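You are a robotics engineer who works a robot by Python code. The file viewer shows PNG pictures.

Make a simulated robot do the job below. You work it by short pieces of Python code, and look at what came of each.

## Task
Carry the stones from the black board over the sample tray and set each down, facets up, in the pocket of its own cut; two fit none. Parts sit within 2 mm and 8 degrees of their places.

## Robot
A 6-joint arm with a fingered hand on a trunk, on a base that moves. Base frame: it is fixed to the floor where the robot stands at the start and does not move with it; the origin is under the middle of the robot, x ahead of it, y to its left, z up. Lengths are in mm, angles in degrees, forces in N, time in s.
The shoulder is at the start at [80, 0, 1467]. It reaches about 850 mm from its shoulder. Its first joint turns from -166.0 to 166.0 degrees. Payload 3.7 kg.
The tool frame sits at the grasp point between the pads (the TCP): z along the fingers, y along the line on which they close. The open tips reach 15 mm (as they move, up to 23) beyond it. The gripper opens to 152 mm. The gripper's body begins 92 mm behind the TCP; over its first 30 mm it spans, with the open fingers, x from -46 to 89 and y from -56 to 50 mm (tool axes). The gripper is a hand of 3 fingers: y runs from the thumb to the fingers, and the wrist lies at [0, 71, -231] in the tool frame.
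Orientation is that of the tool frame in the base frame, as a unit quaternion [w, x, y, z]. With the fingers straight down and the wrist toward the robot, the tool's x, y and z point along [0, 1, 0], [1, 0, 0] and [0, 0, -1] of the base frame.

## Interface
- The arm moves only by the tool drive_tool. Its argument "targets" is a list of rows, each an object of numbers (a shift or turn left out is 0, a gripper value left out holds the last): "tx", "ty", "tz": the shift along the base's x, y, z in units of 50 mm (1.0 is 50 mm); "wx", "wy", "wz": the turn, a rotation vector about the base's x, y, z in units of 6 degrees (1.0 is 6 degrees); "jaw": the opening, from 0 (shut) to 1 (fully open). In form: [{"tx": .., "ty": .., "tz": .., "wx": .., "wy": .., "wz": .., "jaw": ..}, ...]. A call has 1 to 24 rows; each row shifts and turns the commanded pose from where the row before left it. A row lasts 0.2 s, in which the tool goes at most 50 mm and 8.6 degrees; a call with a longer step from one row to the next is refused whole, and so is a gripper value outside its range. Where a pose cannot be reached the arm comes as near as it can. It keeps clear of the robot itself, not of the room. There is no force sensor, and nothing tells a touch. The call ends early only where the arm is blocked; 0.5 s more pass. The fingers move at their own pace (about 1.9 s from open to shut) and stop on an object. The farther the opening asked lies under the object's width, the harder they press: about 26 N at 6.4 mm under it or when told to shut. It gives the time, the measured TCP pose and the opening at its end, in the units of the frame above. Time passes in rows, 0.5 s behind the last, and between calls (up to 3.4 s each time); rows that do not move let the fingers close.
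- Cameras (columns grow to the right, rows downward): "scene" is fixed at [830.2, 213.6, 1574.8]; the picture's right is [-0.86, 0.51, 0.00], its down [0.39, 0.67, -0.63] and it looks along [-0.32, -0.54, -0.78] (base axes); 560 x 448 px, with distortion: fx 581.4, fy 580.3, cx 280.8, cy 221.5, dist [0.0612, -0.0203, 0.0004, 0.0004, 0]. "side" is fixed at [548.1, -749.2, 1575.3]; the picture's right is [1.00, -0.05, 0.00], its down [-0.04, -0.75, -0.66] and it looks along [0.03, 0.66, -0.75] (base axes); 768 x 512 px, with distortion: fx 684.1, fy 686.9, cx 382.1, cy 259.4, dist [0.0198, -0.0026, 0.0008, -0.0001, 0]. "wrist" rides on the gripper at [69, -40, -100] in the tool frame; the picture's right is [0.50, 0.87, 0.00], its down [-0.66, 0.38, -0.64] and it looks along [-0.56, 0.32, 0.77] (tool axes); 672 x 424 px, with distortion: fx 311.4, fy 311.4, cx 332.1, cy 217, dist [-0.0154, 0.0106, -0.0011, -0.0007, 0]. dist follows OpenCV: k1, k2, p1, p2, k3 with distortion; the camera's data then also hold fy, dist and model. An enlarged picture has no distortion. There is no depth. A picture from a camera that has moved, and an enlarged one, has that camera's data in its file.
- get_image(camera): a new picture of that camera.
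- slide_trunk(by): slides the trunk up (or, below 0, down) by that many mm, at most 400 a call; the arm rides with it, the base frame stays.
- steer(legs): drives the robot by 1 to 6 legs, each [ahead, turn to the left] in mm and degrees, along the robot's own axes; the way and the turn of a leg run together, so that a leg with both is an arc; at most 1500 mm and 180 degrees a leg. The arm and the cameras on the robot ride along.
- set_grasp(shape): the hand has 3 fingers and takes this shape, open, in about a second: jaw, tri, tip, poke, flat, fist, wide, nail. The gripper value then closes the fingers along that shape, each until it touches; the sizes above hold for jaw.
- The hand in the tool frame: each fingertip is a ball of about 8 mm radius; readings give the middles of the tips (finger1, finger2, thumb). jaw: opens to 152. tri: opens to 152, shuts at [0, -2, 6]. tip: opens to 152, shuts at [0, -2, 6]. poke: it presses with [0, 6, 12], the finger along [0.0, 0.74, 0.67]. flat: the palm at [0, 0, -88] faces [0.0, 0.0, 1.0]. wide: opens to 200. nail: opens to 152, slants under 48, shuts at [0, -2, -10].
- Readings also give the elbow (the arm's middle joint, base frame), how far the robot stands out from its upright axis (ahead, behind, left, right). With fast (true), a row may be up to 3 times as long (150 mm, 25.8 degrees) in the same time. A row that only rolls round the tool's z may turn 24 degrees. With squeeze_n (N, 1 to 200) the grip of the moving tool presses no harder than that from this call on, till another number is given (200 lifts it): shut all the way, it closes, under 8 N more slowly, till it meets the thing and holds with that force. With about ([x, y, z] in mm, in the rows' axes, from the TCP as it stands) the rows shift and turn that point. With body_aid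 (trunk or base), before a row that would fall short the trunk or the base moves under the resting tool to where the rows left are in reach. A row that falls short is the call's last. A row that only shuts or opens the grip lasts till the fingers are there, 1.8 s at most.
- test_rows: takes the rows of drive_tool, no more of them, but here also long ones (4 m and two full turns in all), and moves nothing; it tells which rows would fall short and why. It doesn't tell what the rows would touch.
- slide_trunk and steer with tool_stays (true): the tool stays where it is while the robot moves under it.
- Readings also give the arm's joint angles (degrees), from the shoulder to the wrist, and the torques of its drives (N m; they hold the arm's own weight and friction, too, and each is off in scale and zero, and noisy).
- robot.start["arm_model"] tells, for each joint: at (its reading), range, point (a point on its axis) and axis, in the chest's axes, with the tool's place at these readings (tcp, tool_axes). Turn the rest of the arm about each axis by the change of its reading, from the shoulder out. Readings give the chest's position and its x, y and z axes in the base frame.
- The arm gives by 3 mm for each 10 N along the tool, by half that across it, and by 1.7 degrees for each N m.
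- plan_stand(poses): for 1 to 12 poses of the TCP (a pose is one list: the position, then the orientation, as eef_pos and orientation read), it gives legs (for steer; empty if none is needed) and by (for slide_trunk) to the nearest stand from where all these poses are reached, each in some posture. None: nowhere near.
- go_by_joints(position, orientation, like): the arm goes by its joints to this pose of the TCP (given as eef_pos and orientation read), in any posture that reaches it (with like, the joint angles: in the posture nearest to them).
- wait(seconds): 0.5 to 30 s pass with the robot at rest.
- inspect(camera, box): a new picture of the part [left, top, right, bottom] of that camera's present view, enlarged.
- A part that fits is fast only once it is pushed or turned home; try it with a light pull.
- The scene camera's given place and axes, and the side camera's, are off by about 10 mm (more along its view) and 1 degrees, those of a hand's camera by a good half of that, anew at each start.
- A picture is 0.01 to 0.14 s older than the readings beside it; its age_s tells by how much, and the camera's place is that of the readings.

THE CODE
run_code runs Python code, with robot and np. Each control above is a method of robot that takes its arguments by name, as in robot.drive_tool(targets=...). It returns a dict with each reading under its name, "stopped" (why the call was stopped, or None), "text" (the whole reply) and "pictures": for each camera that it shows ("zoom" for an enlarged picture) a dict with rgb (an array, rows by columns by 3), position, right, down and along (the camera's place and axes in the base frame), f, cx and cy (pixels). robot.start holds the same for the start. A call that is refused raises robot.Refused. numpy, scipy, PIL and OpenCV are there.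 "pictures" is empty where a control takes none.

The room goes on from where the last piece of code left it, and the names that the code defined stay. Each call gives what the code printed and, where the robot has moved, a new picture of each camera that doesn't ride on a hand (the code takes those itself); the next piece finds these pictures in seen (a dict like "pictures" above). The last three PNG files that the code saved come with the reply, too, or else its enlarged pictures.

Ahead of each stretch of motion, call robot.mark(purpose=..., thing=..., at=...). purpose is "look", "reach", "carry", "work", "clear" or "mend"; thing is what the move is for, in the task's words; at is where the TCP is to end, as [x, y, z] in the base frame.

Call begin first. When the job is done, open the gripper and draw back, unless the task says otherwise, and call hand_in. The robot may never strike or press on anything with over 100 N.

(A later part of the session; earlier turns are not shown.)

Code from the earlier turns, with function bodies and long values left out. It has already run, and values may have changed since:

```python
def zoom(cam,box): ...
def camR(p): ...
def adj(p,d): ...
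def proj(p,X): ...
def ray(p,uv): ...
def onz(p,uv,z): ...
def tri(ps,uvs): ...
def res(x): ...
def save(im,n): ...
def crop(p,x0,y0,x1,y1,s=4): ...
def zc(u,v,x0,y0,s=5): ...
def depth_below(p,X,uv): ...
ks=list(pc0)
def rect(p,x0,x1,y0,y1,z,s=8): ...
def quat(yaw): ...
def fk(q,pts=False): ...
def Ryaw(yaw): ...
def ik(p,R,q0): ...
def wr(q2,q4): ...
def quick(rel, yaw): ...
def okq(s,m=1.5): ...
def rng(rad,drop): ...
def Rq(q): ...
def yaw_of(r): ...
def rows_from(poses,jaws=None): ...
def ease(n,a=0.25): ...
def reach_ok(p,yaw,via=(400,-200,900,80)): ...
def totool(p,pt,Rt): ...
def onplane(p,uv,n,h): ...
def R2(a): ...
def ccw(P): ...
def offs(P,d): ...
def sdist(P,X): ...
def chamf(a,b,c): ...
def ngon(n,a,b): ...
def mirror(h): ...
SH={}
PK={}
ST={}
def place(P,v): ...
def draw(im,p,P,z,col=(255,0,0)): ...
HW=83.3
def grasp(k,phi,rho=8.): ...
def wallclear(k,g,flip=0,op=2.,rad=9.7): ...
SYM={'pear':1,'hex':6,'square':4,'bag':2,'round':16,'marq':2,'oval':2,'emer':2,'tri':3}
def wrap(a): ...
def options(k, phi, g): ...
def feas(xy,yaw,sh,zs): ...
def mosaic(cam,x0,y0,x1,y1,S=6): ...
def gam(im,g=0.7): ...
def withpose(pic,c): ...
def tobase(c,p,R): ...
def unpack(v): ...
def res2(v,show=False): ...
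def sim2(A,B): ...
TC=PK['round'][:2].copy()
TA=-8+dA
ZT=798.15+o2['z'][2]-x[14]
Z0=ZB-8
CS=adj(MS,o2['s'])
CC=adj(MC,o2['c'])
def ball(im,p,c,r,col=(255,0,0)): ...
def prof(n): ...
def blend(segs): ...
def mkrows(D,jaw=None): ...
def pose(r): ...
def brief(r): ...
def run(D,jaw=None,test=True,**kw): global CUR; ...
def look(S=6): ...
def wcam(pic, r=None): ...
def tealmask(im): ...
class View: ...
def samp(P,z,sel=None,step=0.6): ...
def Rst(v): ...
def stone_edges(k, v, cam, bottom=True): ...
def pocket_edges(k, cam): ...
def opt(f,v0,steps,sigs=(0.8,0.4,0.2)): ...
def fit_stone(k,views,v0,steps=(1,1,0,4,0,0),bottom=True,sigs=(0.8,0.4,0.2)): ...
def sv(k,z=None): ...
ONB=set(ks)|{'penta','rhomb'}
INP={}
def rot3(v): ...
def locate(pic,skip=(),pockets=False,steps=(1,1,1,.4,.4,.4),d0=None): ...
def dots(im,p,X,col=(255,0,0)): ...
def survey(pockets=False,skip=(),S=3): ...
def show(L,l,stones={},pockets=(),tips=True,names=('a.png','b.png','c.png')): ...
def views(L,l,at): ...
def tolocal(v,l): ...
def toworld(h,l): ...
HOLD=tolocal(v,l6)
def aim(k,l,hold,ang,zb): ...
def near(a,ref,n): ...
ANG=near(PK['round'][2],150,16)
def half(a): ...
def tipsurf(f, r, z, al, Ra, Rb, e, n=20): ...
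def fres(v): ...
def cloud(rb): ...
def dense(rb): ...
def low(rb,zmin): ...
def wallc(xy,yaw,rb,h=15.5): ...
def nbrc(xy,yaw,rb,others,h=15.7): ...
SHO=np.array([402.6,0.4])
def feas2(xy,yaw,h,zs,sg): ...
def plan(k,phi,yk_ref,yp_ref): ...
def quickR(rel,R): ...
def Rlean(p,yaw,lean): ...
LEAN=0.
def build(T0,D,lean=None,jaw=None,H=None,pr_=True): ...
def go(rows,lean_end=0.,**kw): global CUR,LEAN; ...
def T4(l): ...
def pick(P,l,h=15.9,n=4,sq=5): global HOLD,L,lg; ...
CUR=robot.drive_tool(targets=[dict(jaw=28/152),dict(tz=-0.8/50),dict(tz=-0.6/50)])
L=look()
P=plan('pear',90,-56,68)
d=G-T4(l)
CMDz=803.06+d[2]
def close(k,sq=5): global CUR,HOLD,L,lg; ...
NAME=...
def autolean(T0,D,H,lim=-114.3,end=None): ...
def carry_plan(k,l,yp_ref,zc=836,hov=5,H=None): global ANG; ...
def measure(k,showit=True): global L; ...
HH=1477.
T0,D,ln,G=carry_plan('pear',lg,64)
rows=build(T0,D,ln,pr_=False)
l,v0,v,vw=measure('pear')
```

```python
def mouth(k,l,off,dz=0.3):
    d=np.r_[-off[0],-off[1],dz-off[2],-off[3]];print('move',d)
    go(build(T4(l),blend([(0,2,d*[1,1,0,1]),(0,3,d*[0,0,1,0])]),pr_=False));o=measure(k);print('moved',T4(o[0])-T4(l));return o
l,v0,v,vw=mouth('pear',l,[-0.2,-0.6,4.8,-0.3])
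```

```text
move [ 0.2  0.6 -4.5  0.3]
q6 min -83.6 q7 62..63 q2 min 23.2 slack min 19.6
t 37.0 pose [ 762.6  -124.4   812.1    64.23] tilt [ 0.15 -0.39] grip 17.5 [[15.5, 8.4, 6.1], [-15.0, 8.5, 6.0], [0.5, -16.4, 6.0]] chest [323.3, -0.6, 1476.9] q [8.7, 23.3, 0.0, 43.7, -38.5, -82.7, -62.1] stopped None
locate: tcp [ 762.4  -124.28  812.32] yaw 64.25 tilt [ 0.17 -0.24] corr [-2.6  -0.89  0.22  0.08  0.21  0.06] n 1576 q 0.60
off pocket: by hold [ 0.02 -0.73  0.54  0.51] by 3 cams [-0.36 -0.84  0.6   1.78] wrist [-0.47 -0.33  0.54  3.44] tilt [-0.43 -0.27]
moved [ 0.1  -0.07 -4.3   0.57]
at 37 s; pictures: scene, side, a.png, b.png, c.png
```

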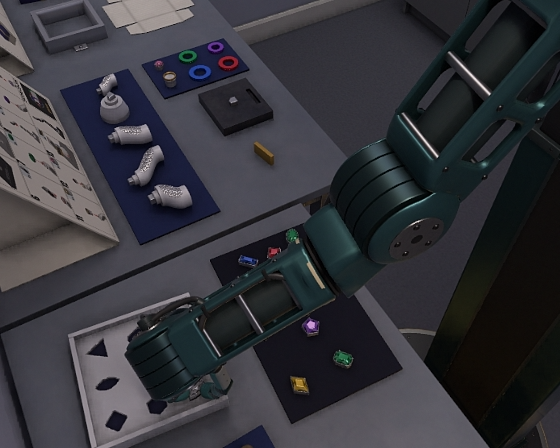

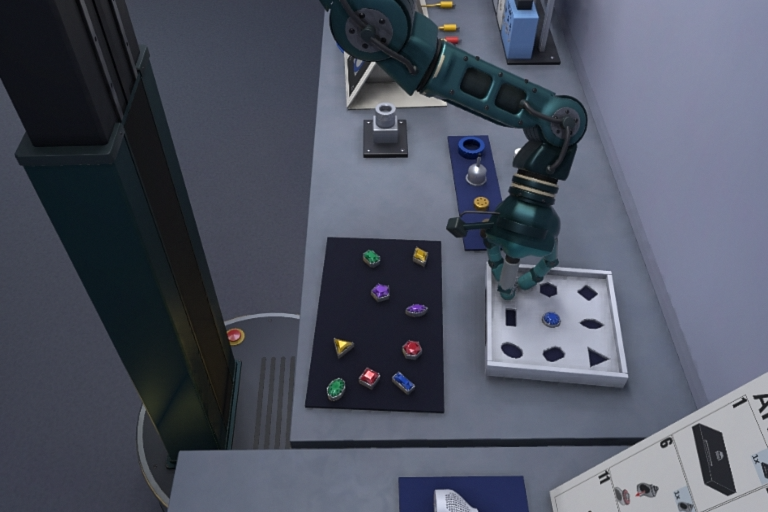

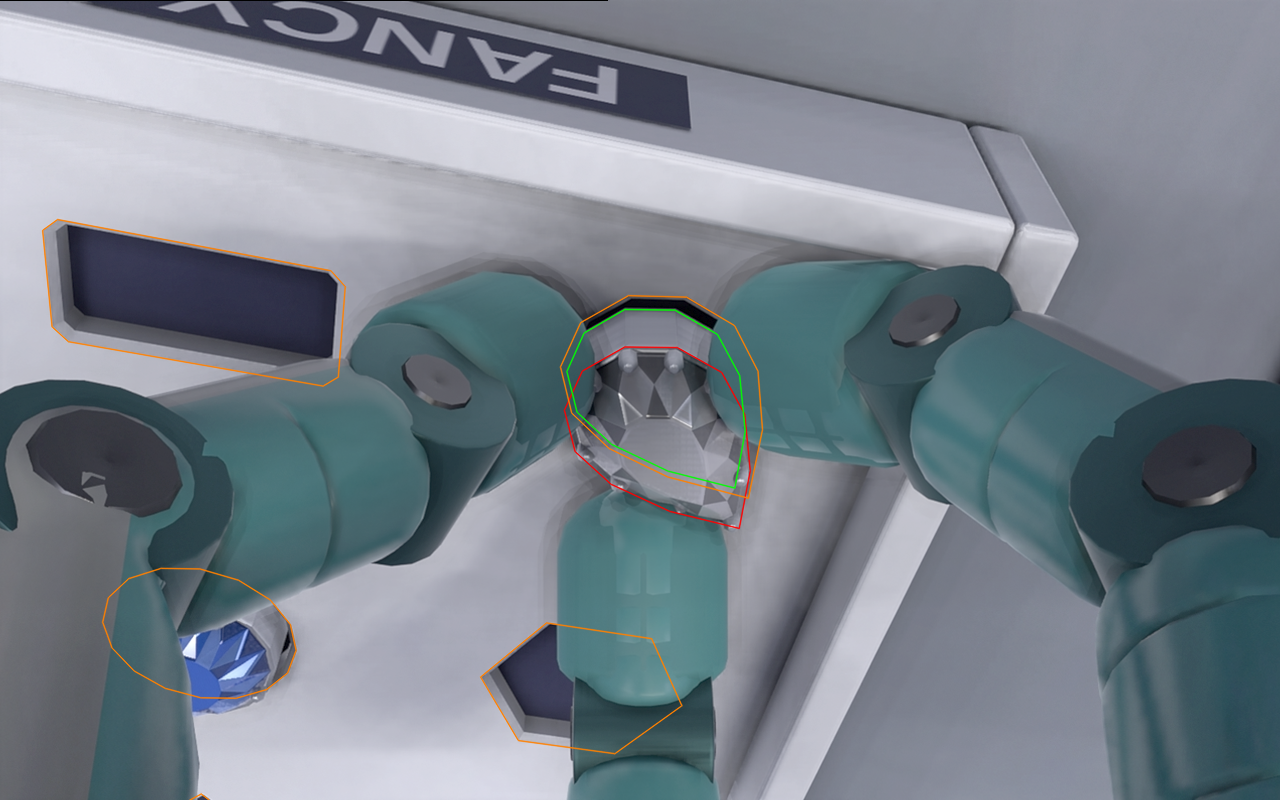

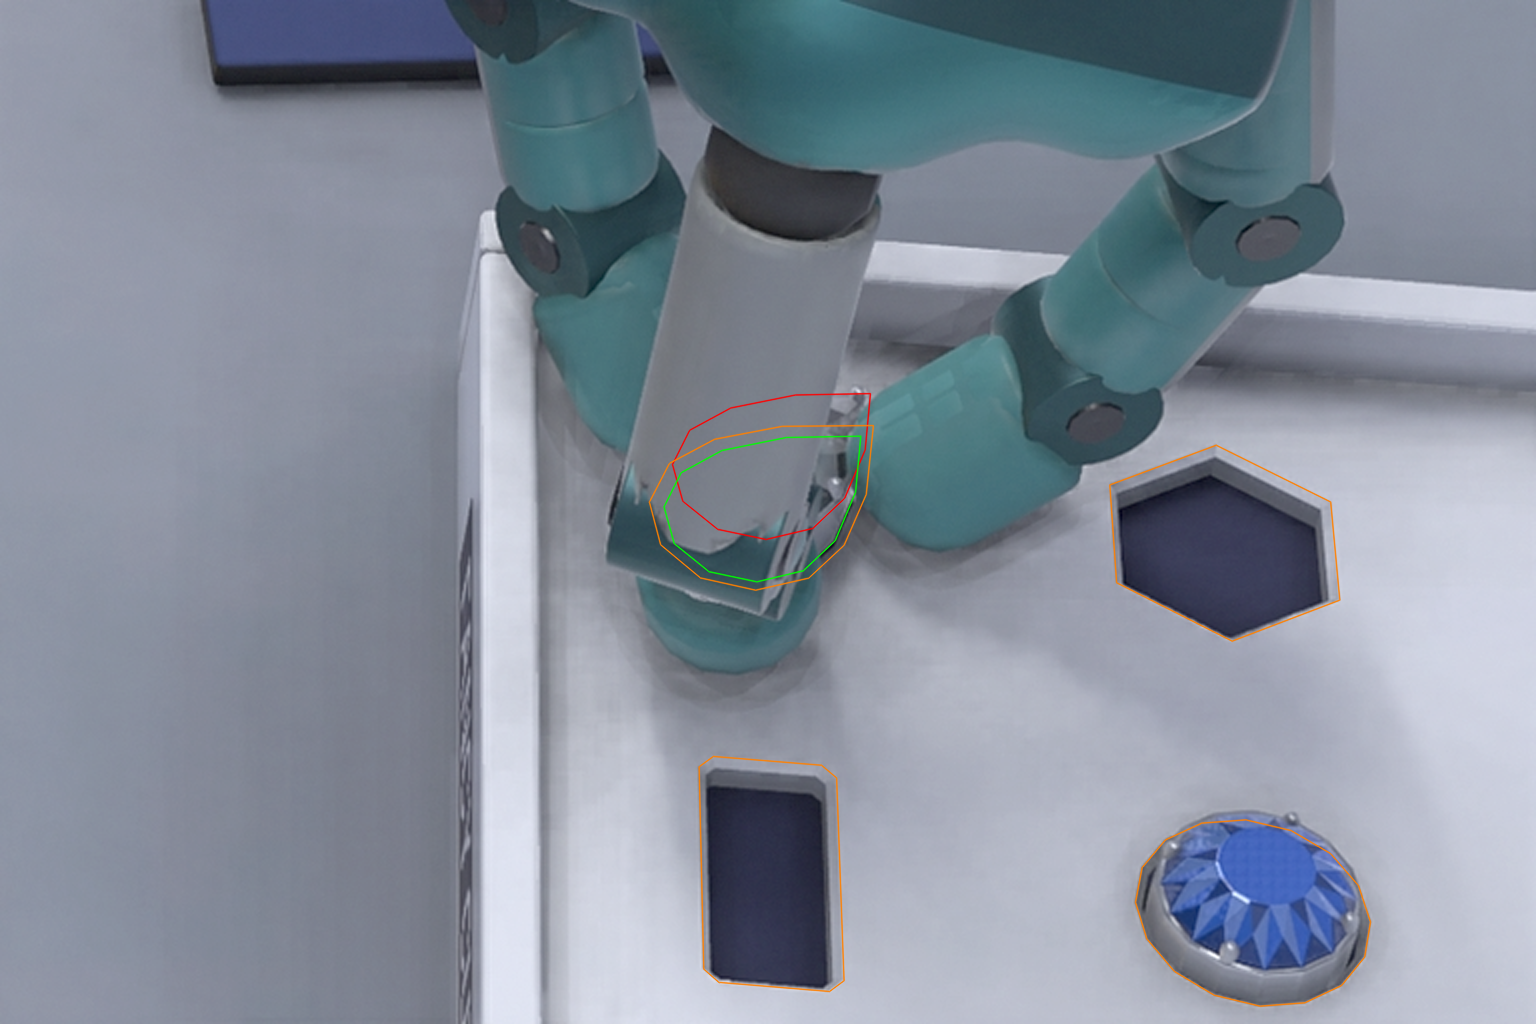

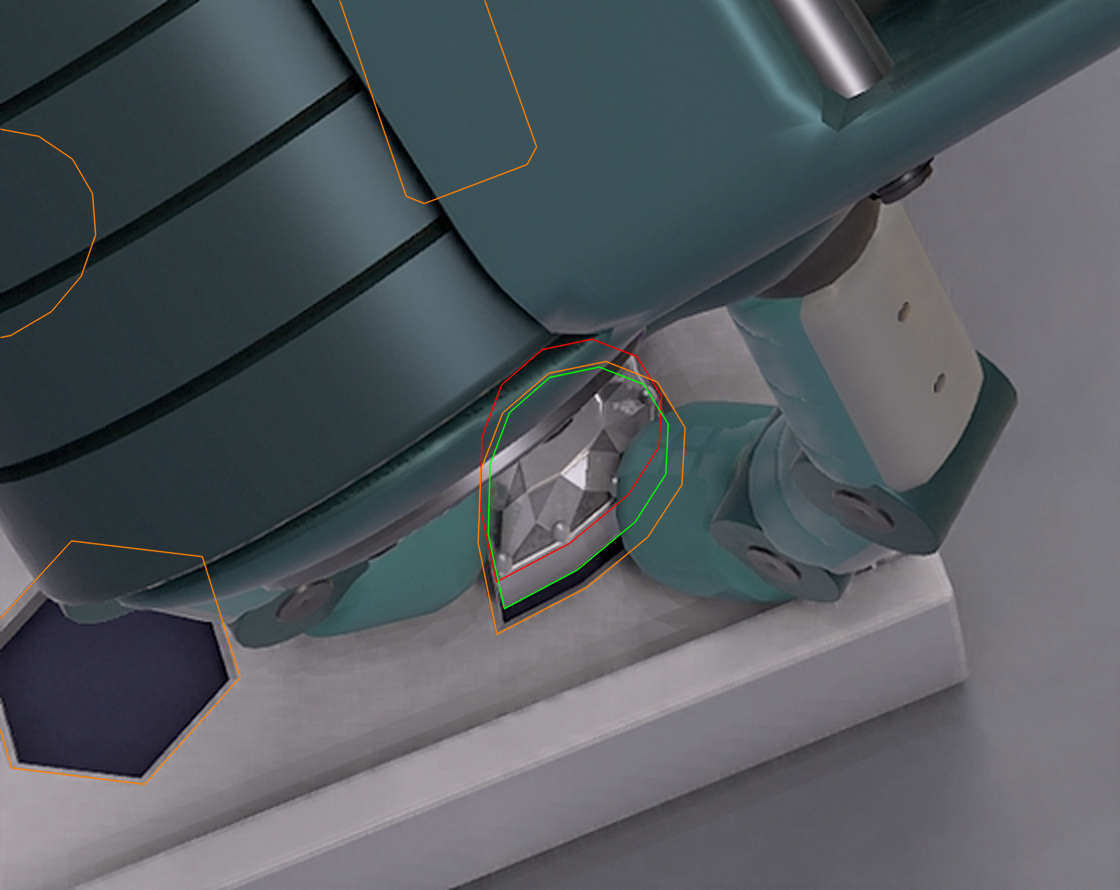

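```python
def release(k,l,d,w):
    global CUR,L
    d=np.array(d,float);rows=mkrows(np.array([d*[1,1,.5,1],d*[0,0,.5,0],[0,0,0,0]]))+[dict(jaw=w/152)]
    CUR=robot.drive_tool(targets=rows);brief(CUR)
    l2=survey(pockets=True,skip=(k,));L=look()
    v0=np.r_[PK[k][:2],ZT-3.65,ANG,0,0];VV=views(L,l2,v0[:3]);v,s=fit_stone(k,VV,v0,(1,1,1,4,4,4),bottom=False,sigs=(.5,.3,.2));print('stone off seat',v-v0,s,'hand moved',T4(l2)-T4(l))
    show(L,l2,{k:v0},ks,tips=False);INP[k]=v0;return l2
l=release('pear',l,[0.1,0.75,-0.7,-0.4],23.5)
```

```text
t 38.6 pose [ 762.3  -122.6   812.3    63.65] tilt [ 0.26 -0.41] grip 24.0 [[17.9, 9.5, 5.0], [-17.0, 10.4, 5.9], [-0.2, -18.2, 6.2]] chest [323.2, -0.5, 1476.8] q [8.6, 23.4, 0.0, 43.3, -38.4, -82.9, -61.5] stopped None
locate: tcp [ 762.27 -122.87  811.8 ] yaw 63.71 tilt [ 0.2  -0.29] corr [-1.51 -0.94  0.84  0.08  0.09  0.06] n 1532 q 0.59
stone off seat [-0.17  0.34 -0.33  0.13  2.39  0.91] 115.55303468183337 hand moved [-0.13  1.41 -0.52 -0.54]
at 39 s; pictures: scene, side, a.png, b.png, c.png
```

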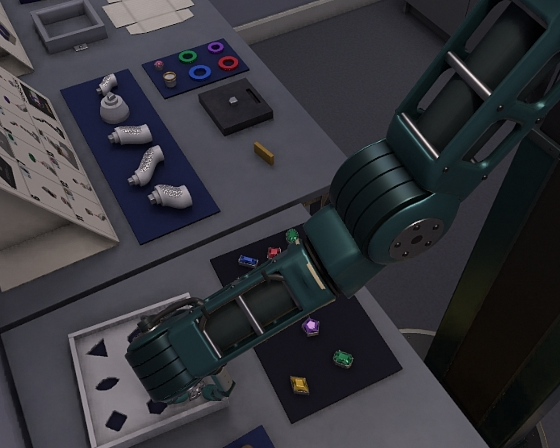

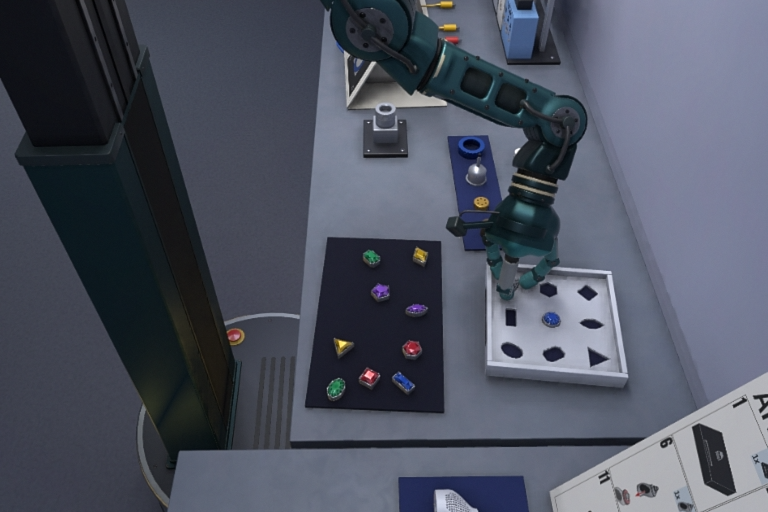

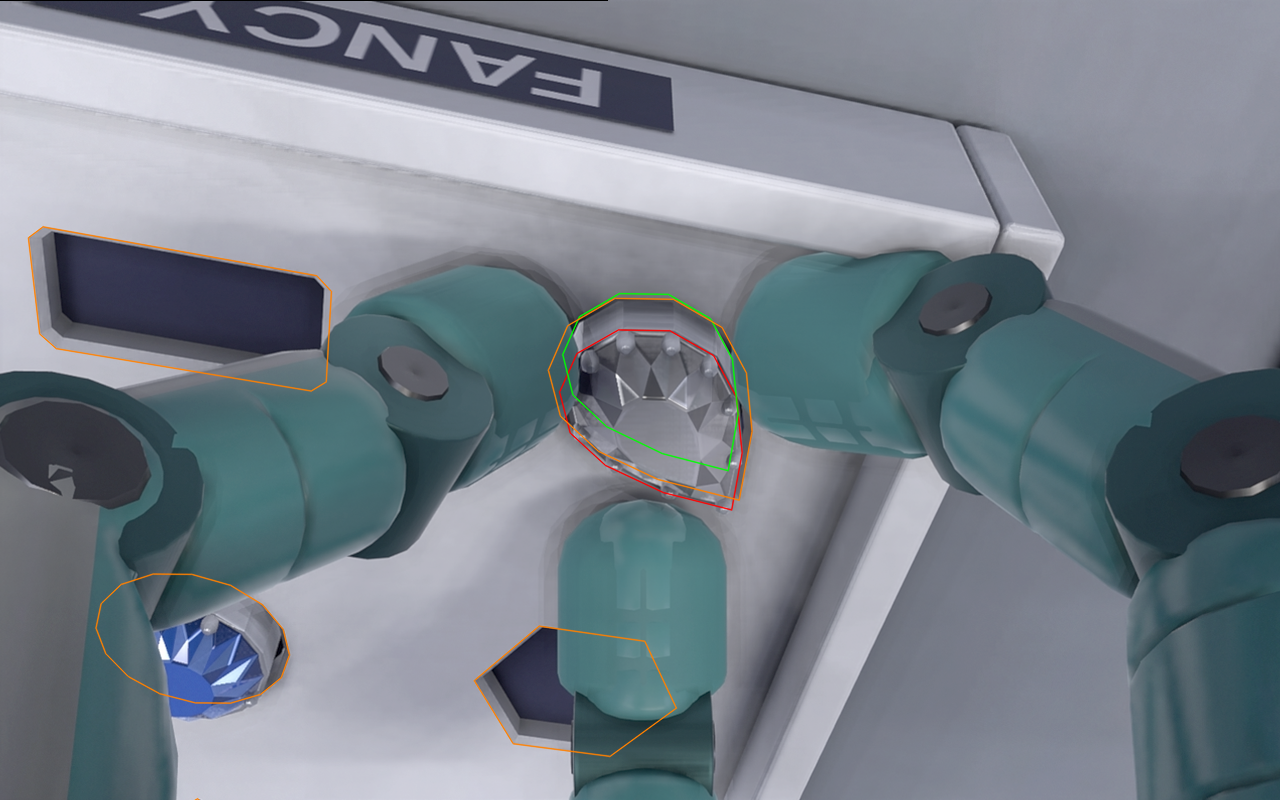

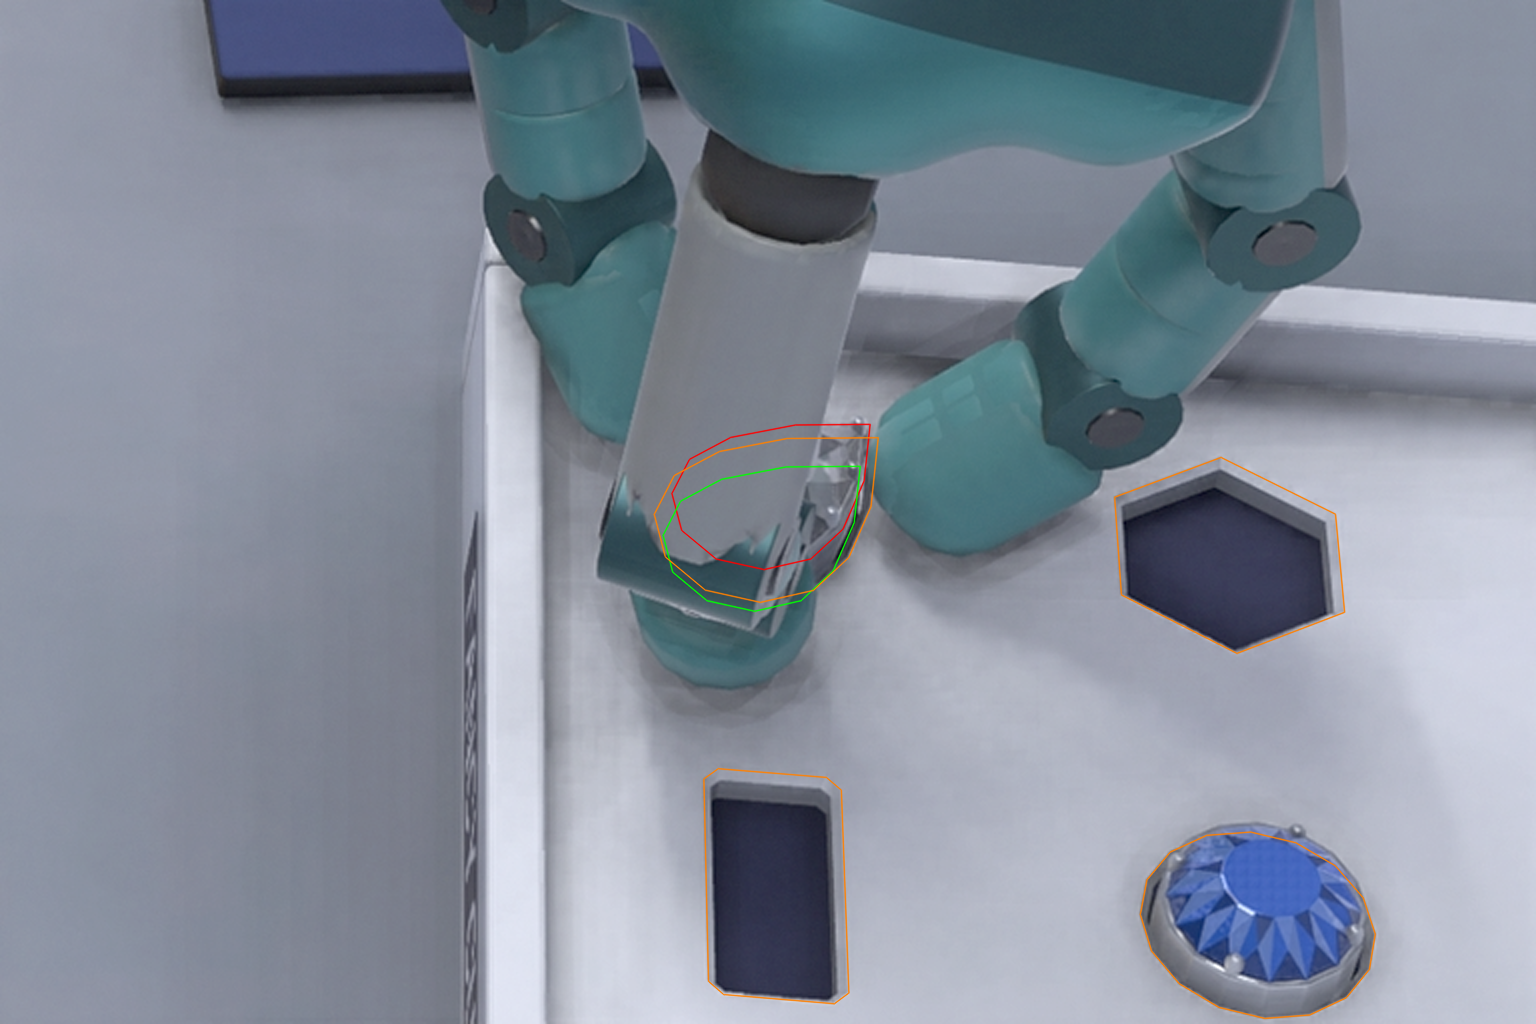

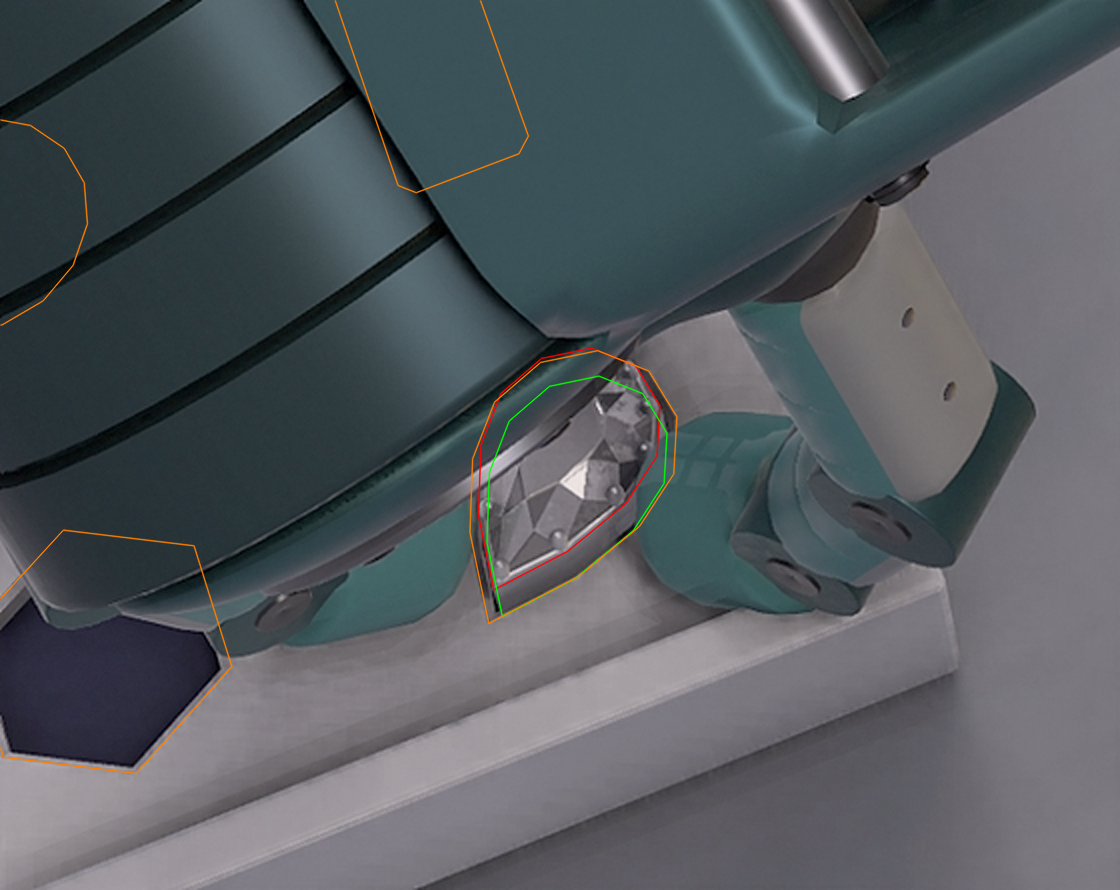

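```python
def autolean(T0,D,H,lim=-114.3):
    P=T0+np.cumsum(D,0);need=np.zeros(len(D))
    for i,p in enumerate(P):
        while quickR(p[:3]-np.r_[SHO,H],Rlean(p,p[3],need[i]))['q6']<lim and need[i]<12: need[i]+=0.1
    ln=need.copy()
    for i in range(len(D)): ln=np.maximum(ln,need[i]-1.5*np.abs(np.arange(len(D))-i))
    return ln
def reach_plan(P,l,zc=834,zh=819):
    T0=T4(l);G=np.r_[P['a'],zh,P['yk']];d=G-T0;up=zc-T0[2]
    n=int(max(9,np.ceil(abs(d[3])/8.0+2),np.ceil(np.hypot(*d[:2])/34+2)))
    D=blend([(0,4,[0,0,up,0]),(2,n,d*[1,1,0,1]),(n//2+3,n-n//2-1,[0,0,d[2]-up,0])]);ln=autolean(T0,D,HH)
    Q=T0+np.cumsum(D,0);rim=np.abs(np.abs((Q[:,:2]-TC)@R2(TA)).max(1)-HW-3)<32;print('rows',len(D),'lean max %.1f end %.1f'%(ln.max(),ln[-1]),'z near rim',Q[rim,2].round(0))
    return T0,D,ln,G
def arrive(P):
    global L
    k=P['k'];l=survey(skip=(k,));L=look();VV=views(L,l,sv(k)[:3]);v,s=fit_stone(k,VV,sv(k));print('stone moved',v[[0,1,3]]-ST[k],s,'hand off',T4(l)-G)
    show(L,l,{j:sv(j) for j in ONB},names=('a.png','b.png'));return l
P=plan('oval',7,-53,29)
T0,D,ln,G=reach_plan(P,l);rows=build(T0,D,ln,{4:2*(P['g']['r']+2.6-8)},pr_=False);print(ln)
robot.mark(purpose='clear',thing=NAME['pear'],at=[float(T0[0]),float(T0[1]),834.])
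robot.mark(purpose='reach',thing=NAME['oval'],at=[float(G[0]),float(G[1]),802.])
go(rows,ln[-1]);l=arrive(P)
def check_tray(keys,names=('c.png',)):
    ms=withpose(mosaic('side',478,255,635,392),CS);mc=withpose(mosaic('scene',62,290,235,448),CC)
    V=[View(ms,np.r_[TC,ZT]),View(mc,np.r_[TC,ZT])];out=[]
    for k in keys:
        v0=INP[k].copy();v0[:3]=np.r_[PK[k][:2],ZT-3.65];v0[3]=near(PK[k][2],v0[3],SYM[k]);v0[4:]=0
        v,s=fit_stone(k,V,v0,(1,1,1,4,4,4),bottom=False,sigs=(.5,.3,.2));print(k,'off seat',v-v0,round(s));INP[k]=np.r_[v[:2],v0[2],v[3],0,0]
    for p in (ms,mc):
        im=gam(p['rgb'],.8)
        for k in ks:
            if k in keys: draw(im,p,place(SH[k],INP[k][[0,1,3]]),ZT-3.65+8)
            else: draw(im,p,place(offs(SH[k],1.5),PK[k]),ZT,(255,128,0))
        out.append(im)
    h=min(o.shape[0] for o in out);save(np.hstack([o[:h] for o in out]),names[0])
check_tray(['round','pear'])
```

```text
oval phi 7 yaw -52.8 -> 29.2 [ 508.65 -283.26] [ 749.16 -233.02] r 20.2 fr 7 ang [  9. -12.  15.] wall held [16.51  6.73  1.58] open [16.15  5.56 -0.81] nbr [(np.float64(-0.6), 'square'), (np.float64(-1.3), 'square')]
rows 19 lean max 0.0 end 0.0 z near rim [815. 823. 831. 834. 834. 834. 834.]
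q6 min -113.0 q7 14..65 q2 min 12.9 slack min 21.8
[0. 0. 0. 0. 0. 0. 0. 0. 0. 0. 0. 0. 0. 0. 0. 0. 0. 0. 0.]
t 42.9 pose [ 508.9 -283.3  818.8  -52.8] tilt [-0.15  0.07] grip 27.7 [[20.3, 11.1, 5.6], [-19.8, 10.4, 6.6], [0.3, -22.8, 7.3]] chest [323.4, -0.6, 1476.9] q [66.5, 16.4, 0.0, 56.6, -9.4, -112.1, -14.0] stopped None
locate: tcp [ 507.49 -282.21  818.88] yaw -52.80 tilt [-0.   -0.11] corr [-0.24  0.22  0.62 -0.13 -0.13  0.05] n 608 q 0.85
stone moved [ 0.01 -0.03 -0.48] 425.37313721227645 hand off [-1.16  1.06 -0.12  0.03]
round off seat [-0.1  -0.5   0.14 -1.12  0.18 -0.26] 176
pear off seat [ 1.25  0.04  0.04 -1.28 -0.83 -4.19] 130
at 43 s; pictures: scene, side, a.png, b.png, c.png
```

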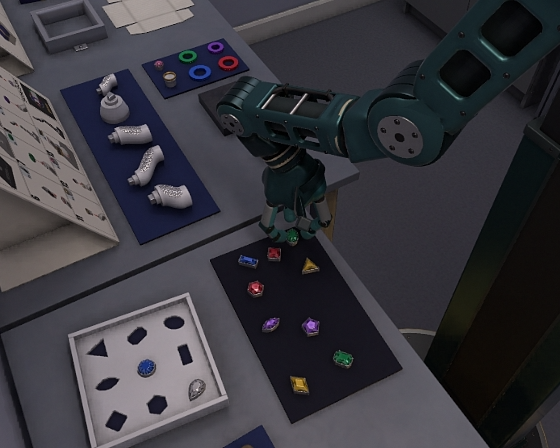

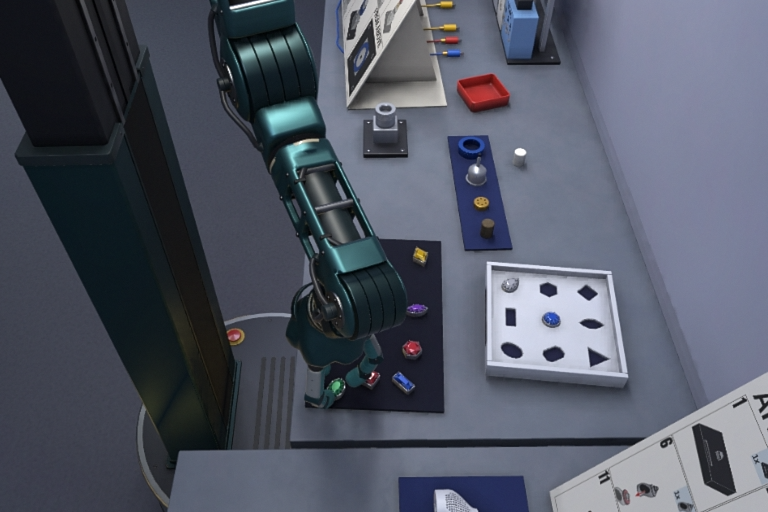

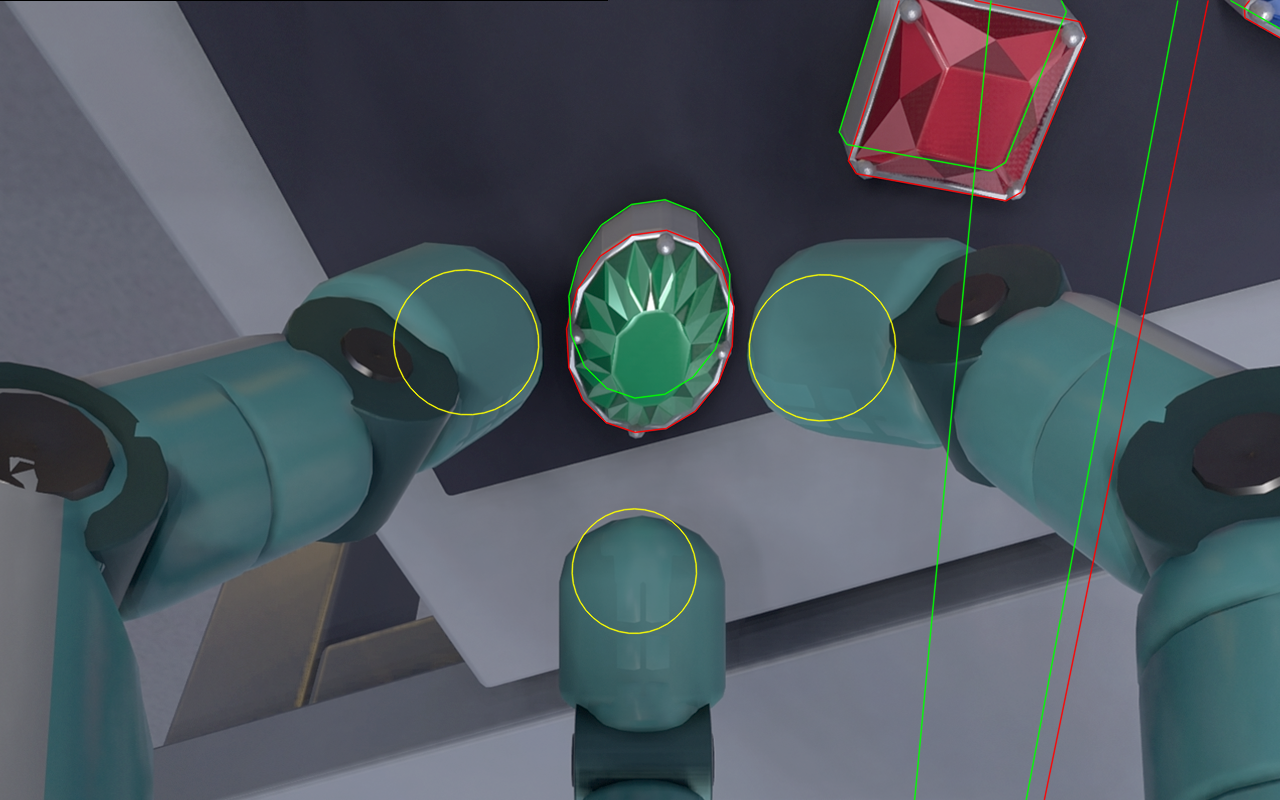

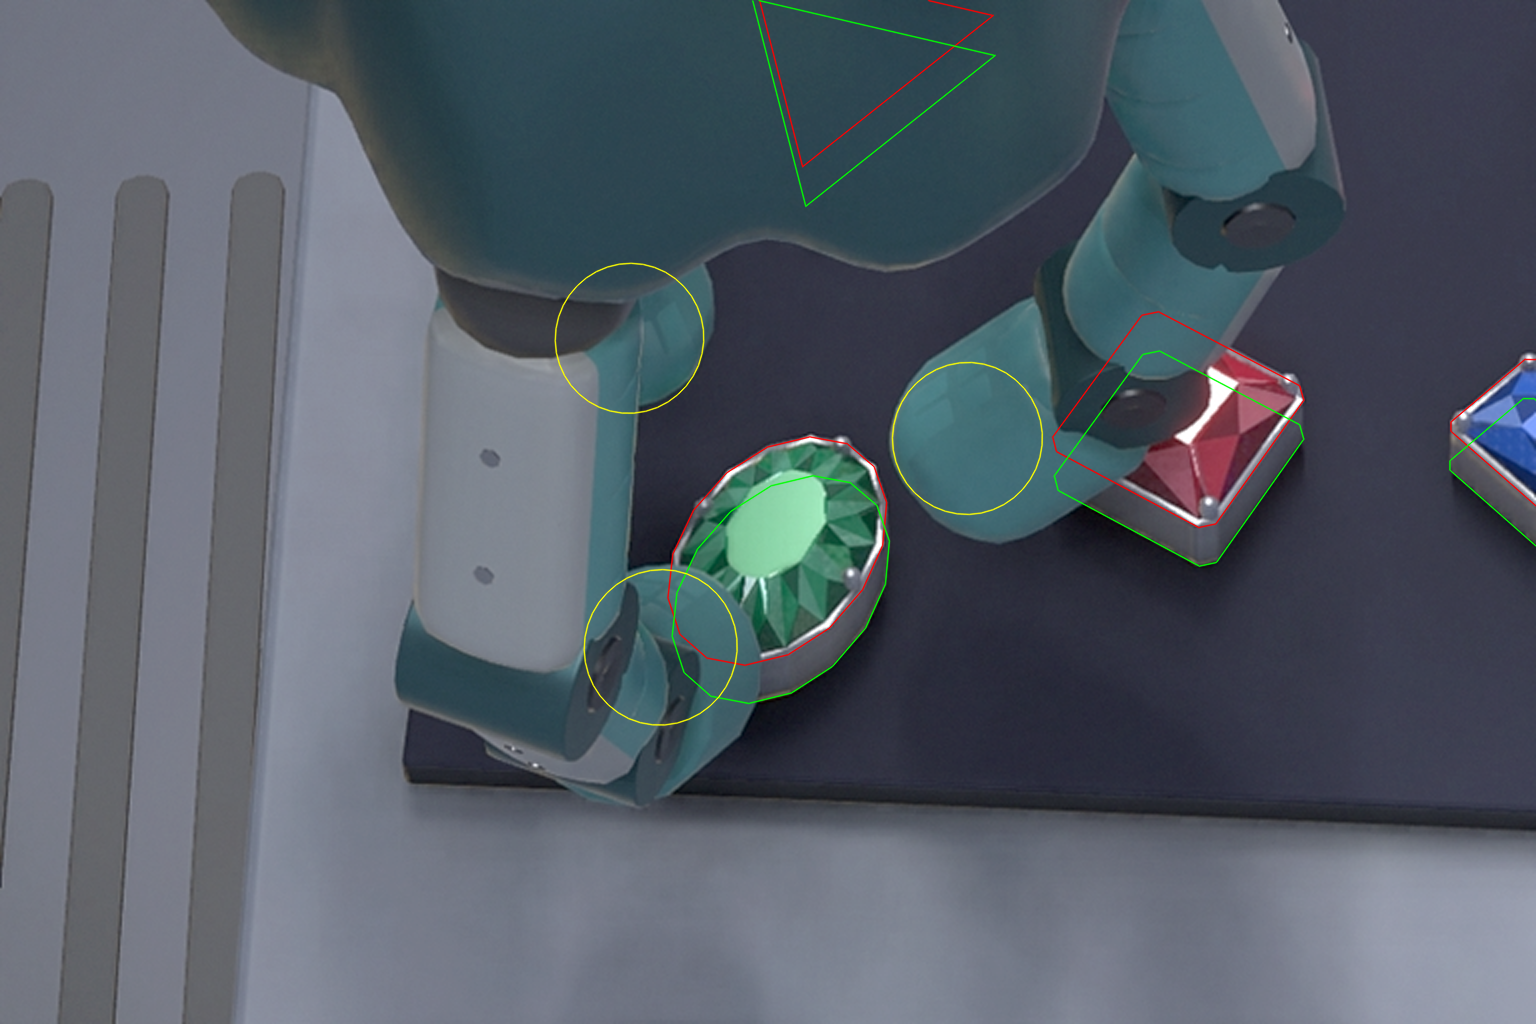

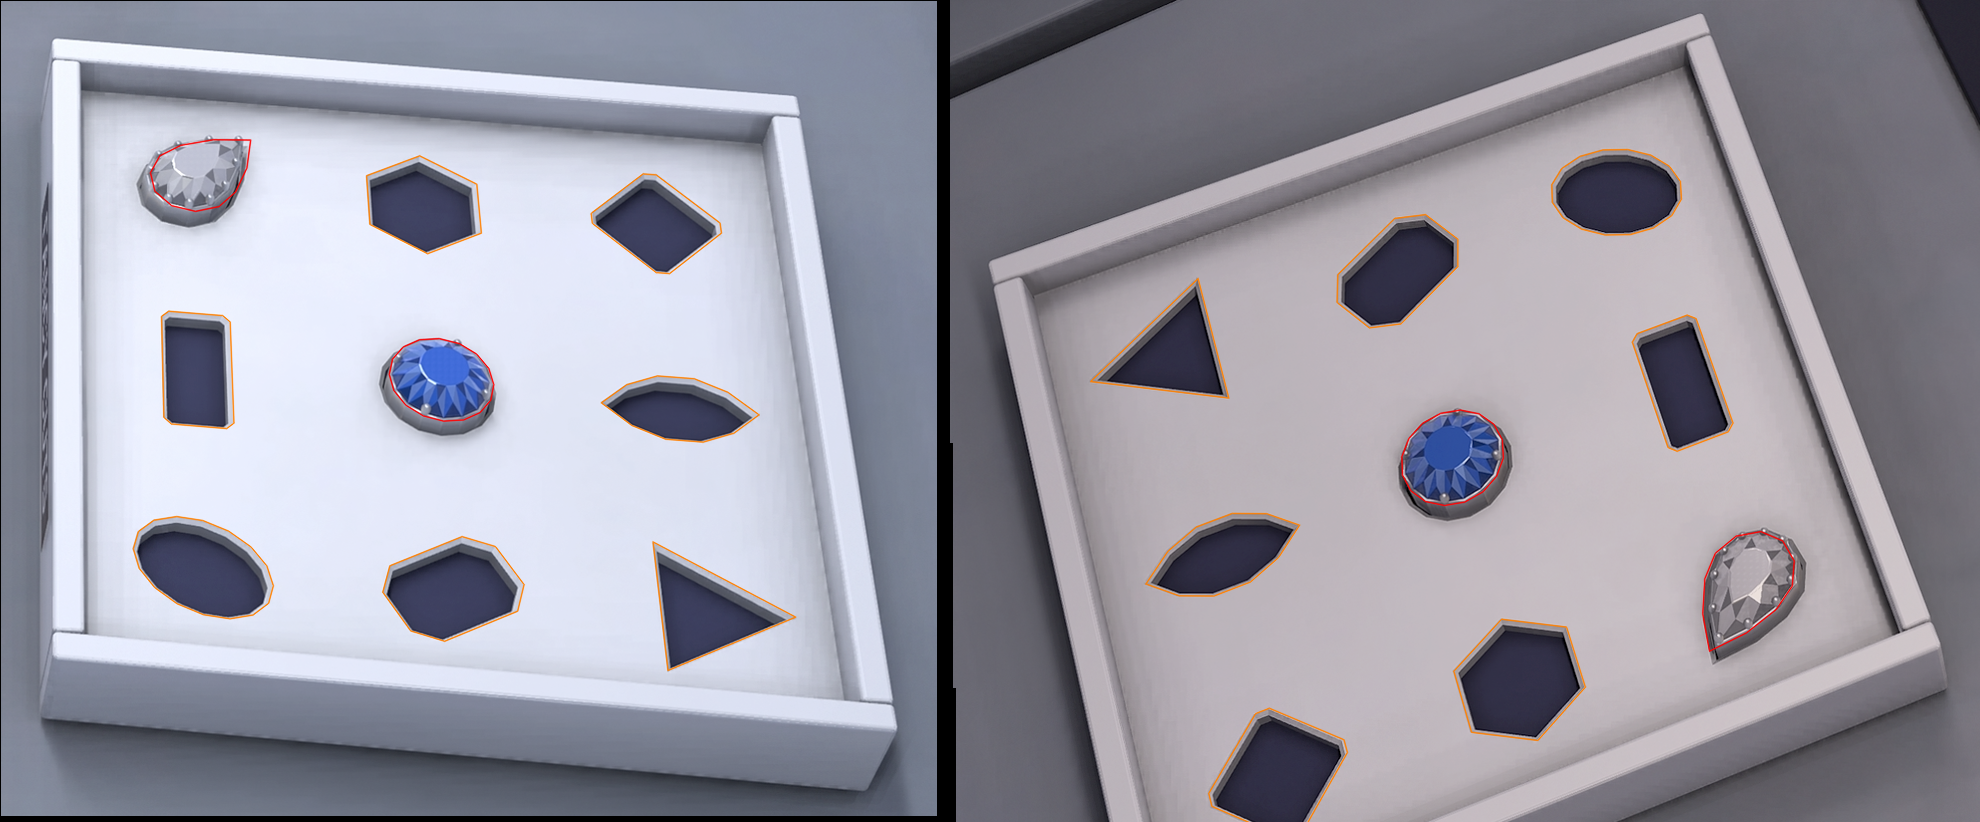

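```python
def pair(k,s=5):
    X=np.r_[PK[k][:2],ZT+4];o=[]
    for cam,c in (('side',CS),('scene',CC)):
        P_=robot.start['pictures'][cam];u=proj(withpose(P_,c),X)[0];H,W=P_['rgb'].shape[:2];bw,bh=W/6,H/6
        x0=np.clip(u[0]-bw/2,0,W-bw);y0=np.clip(u[1]-bh/2,0,H-bh);z=withpose(zoom(cam,[x0,y0,x0+bw,y0+bh]),c)
        u=np.round(proj(z,X)[0]).astype(int)-90;q=dict(z);q['rgb']=crop(z,u[0],u[1],u[0]+180,u[1]+180,s);q['f']=z['f']*s;q['cx']=(z['cx']-u[0]+.5)*s-.5;q['cy']=(z['cy']-u[1]+.5)*s-.5;o.append(q)
    return o
pp=pair('pear');save(np.hstack([gam(p['rgb'],1.0) for p in pp]),'a.png')
```

```text
at 43 s; pictures: a.png
```

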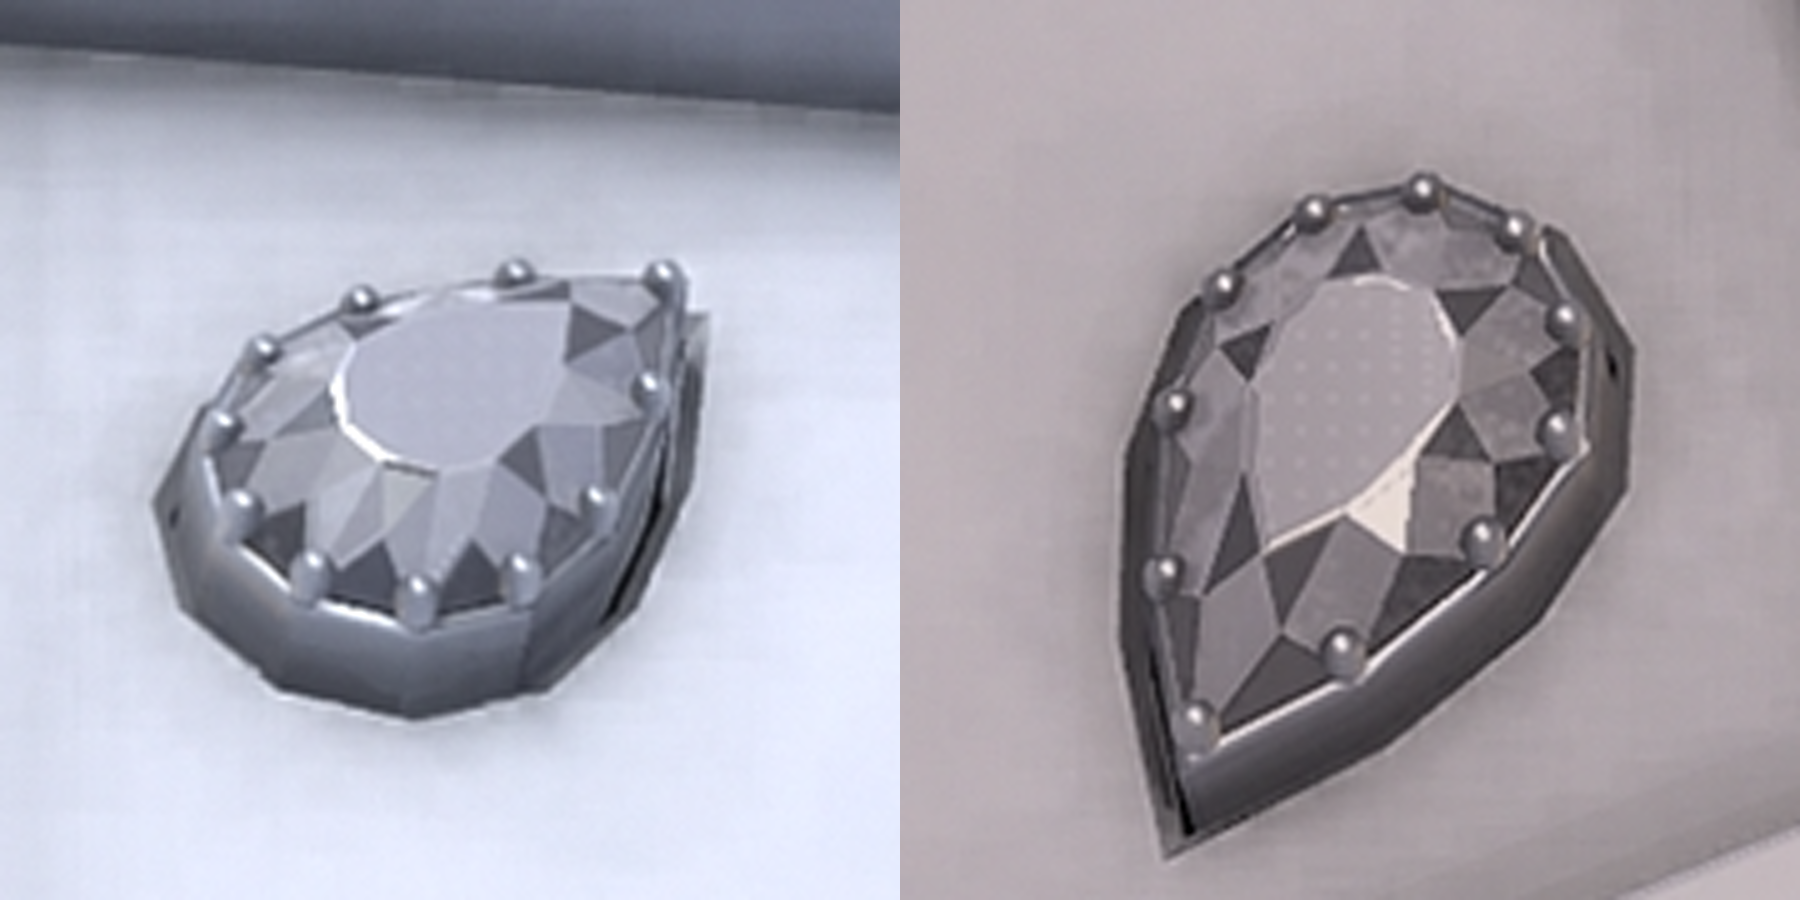

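```python
a=[(662,278),(648,388),(594,502),(519,572),(416,592),(311,568),(239,508),(222,424),(263,351),(360,301),(514,274)]
b=[(297,718),(263,576),(272,408),(321,287),(412,213),(522,191),(615,229),(663,320),(657,428),(583,537),(443,648)]
X=np.array([tri(pp,[u,w_]) for u,w_ in zip(a,b)]);print('prong height over the pocket floor',X[:,2]-(ZT-3.65),'(on the board: 9.3)')
INP['pear']=np.r_[PK['pear'][:2]+[-.1,.2],ZT-3.65,PK['pear'][2],0,0]
def down(P,l,h=14.5,n=4):
    G=np.r_[P['a'],Z0+h,P['yk']];T0=T4(l);d=G-T0;d[3]=wrap(d[3]);print('down',d)
    D=blend([(0,2,d*[1,1,0,1]),(0,n,d*[0,0,1,0])]);ln=LEAN*(1-np.cumsum(prof(n)));ln[-1]=0
    go(build(T0,D,ln,pr_=False));l2=survey();print('h %.2f'%(l2['p'][2]-Z0),'off',T4(l2)-G);return l2
l=down(P,l)
if 13.3<l['p'][2]-Z0<15.4: v=close('oval')
```

```text
prong height over the pocket floor [9.86 9.77 9.78 9.74 9.77 9.79 9.76 9.87 9.89 9.92 9.91] (on the board: 9.3)
down [  1.16  -1.06 -17.23  -0.03]
q6 min -111.1 q7 13..14 q2 min 16.8 slack min 27.8
t 43.9 pose [ 511.  -282.8  801.7  -52.8] tilt [-0.04  0.11] grip 27.7 [[20.3, 11.1, 5.6], [-19.8, 10.4, 6.6], [0.3, -22.8, 7.3]] chest [323.3, -0.7, 1476.9] q [66.3, 18.9, 0.0, 48.5, -9.0, -106.5, -12.9] stopped None
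locate: tcp [ 509.08 -283.27  801.66] yaw -52.67 tilt [-0.04  0.02] corr [-0.95 -0.61  0.81 -0.17 -0.14  0.11] n 833 q 0.83
h 14.52 off [ 0.43 -0.    0.02  0.16]
t 44.8 pose [ 511.1 -283.1  801.9  -52.8] tilt [0. 0.] grip 17.6 [[15.5, 9.1, 6.2], [-15.5, 9.0, 5.8], [0.3, -17.0, 6.9]] chest [323.4, -0.7, 1476.8] q [66.3, 18.8, 0.0, 48.6, -9.0, -106.6, -12.9] stopped None
locate: tcp [ 509.23 -283.51  802.07] yaw -52.67 tilt [-0.05 -0.07] corr [-0.94 -0.57  0.97 -0.22 -0.11  0.11] n 651 q 0.84
h 14.92 stone [ 510.47 -281.35  787.15   57.75    0.      0.  ] moved [ 1.17 -0.55 -2.42] 236.75918434412876
hold [ 2.32 -0.97 14.91]
at 45 s; pictures: scene, side, a.png, b.png, c.png
```

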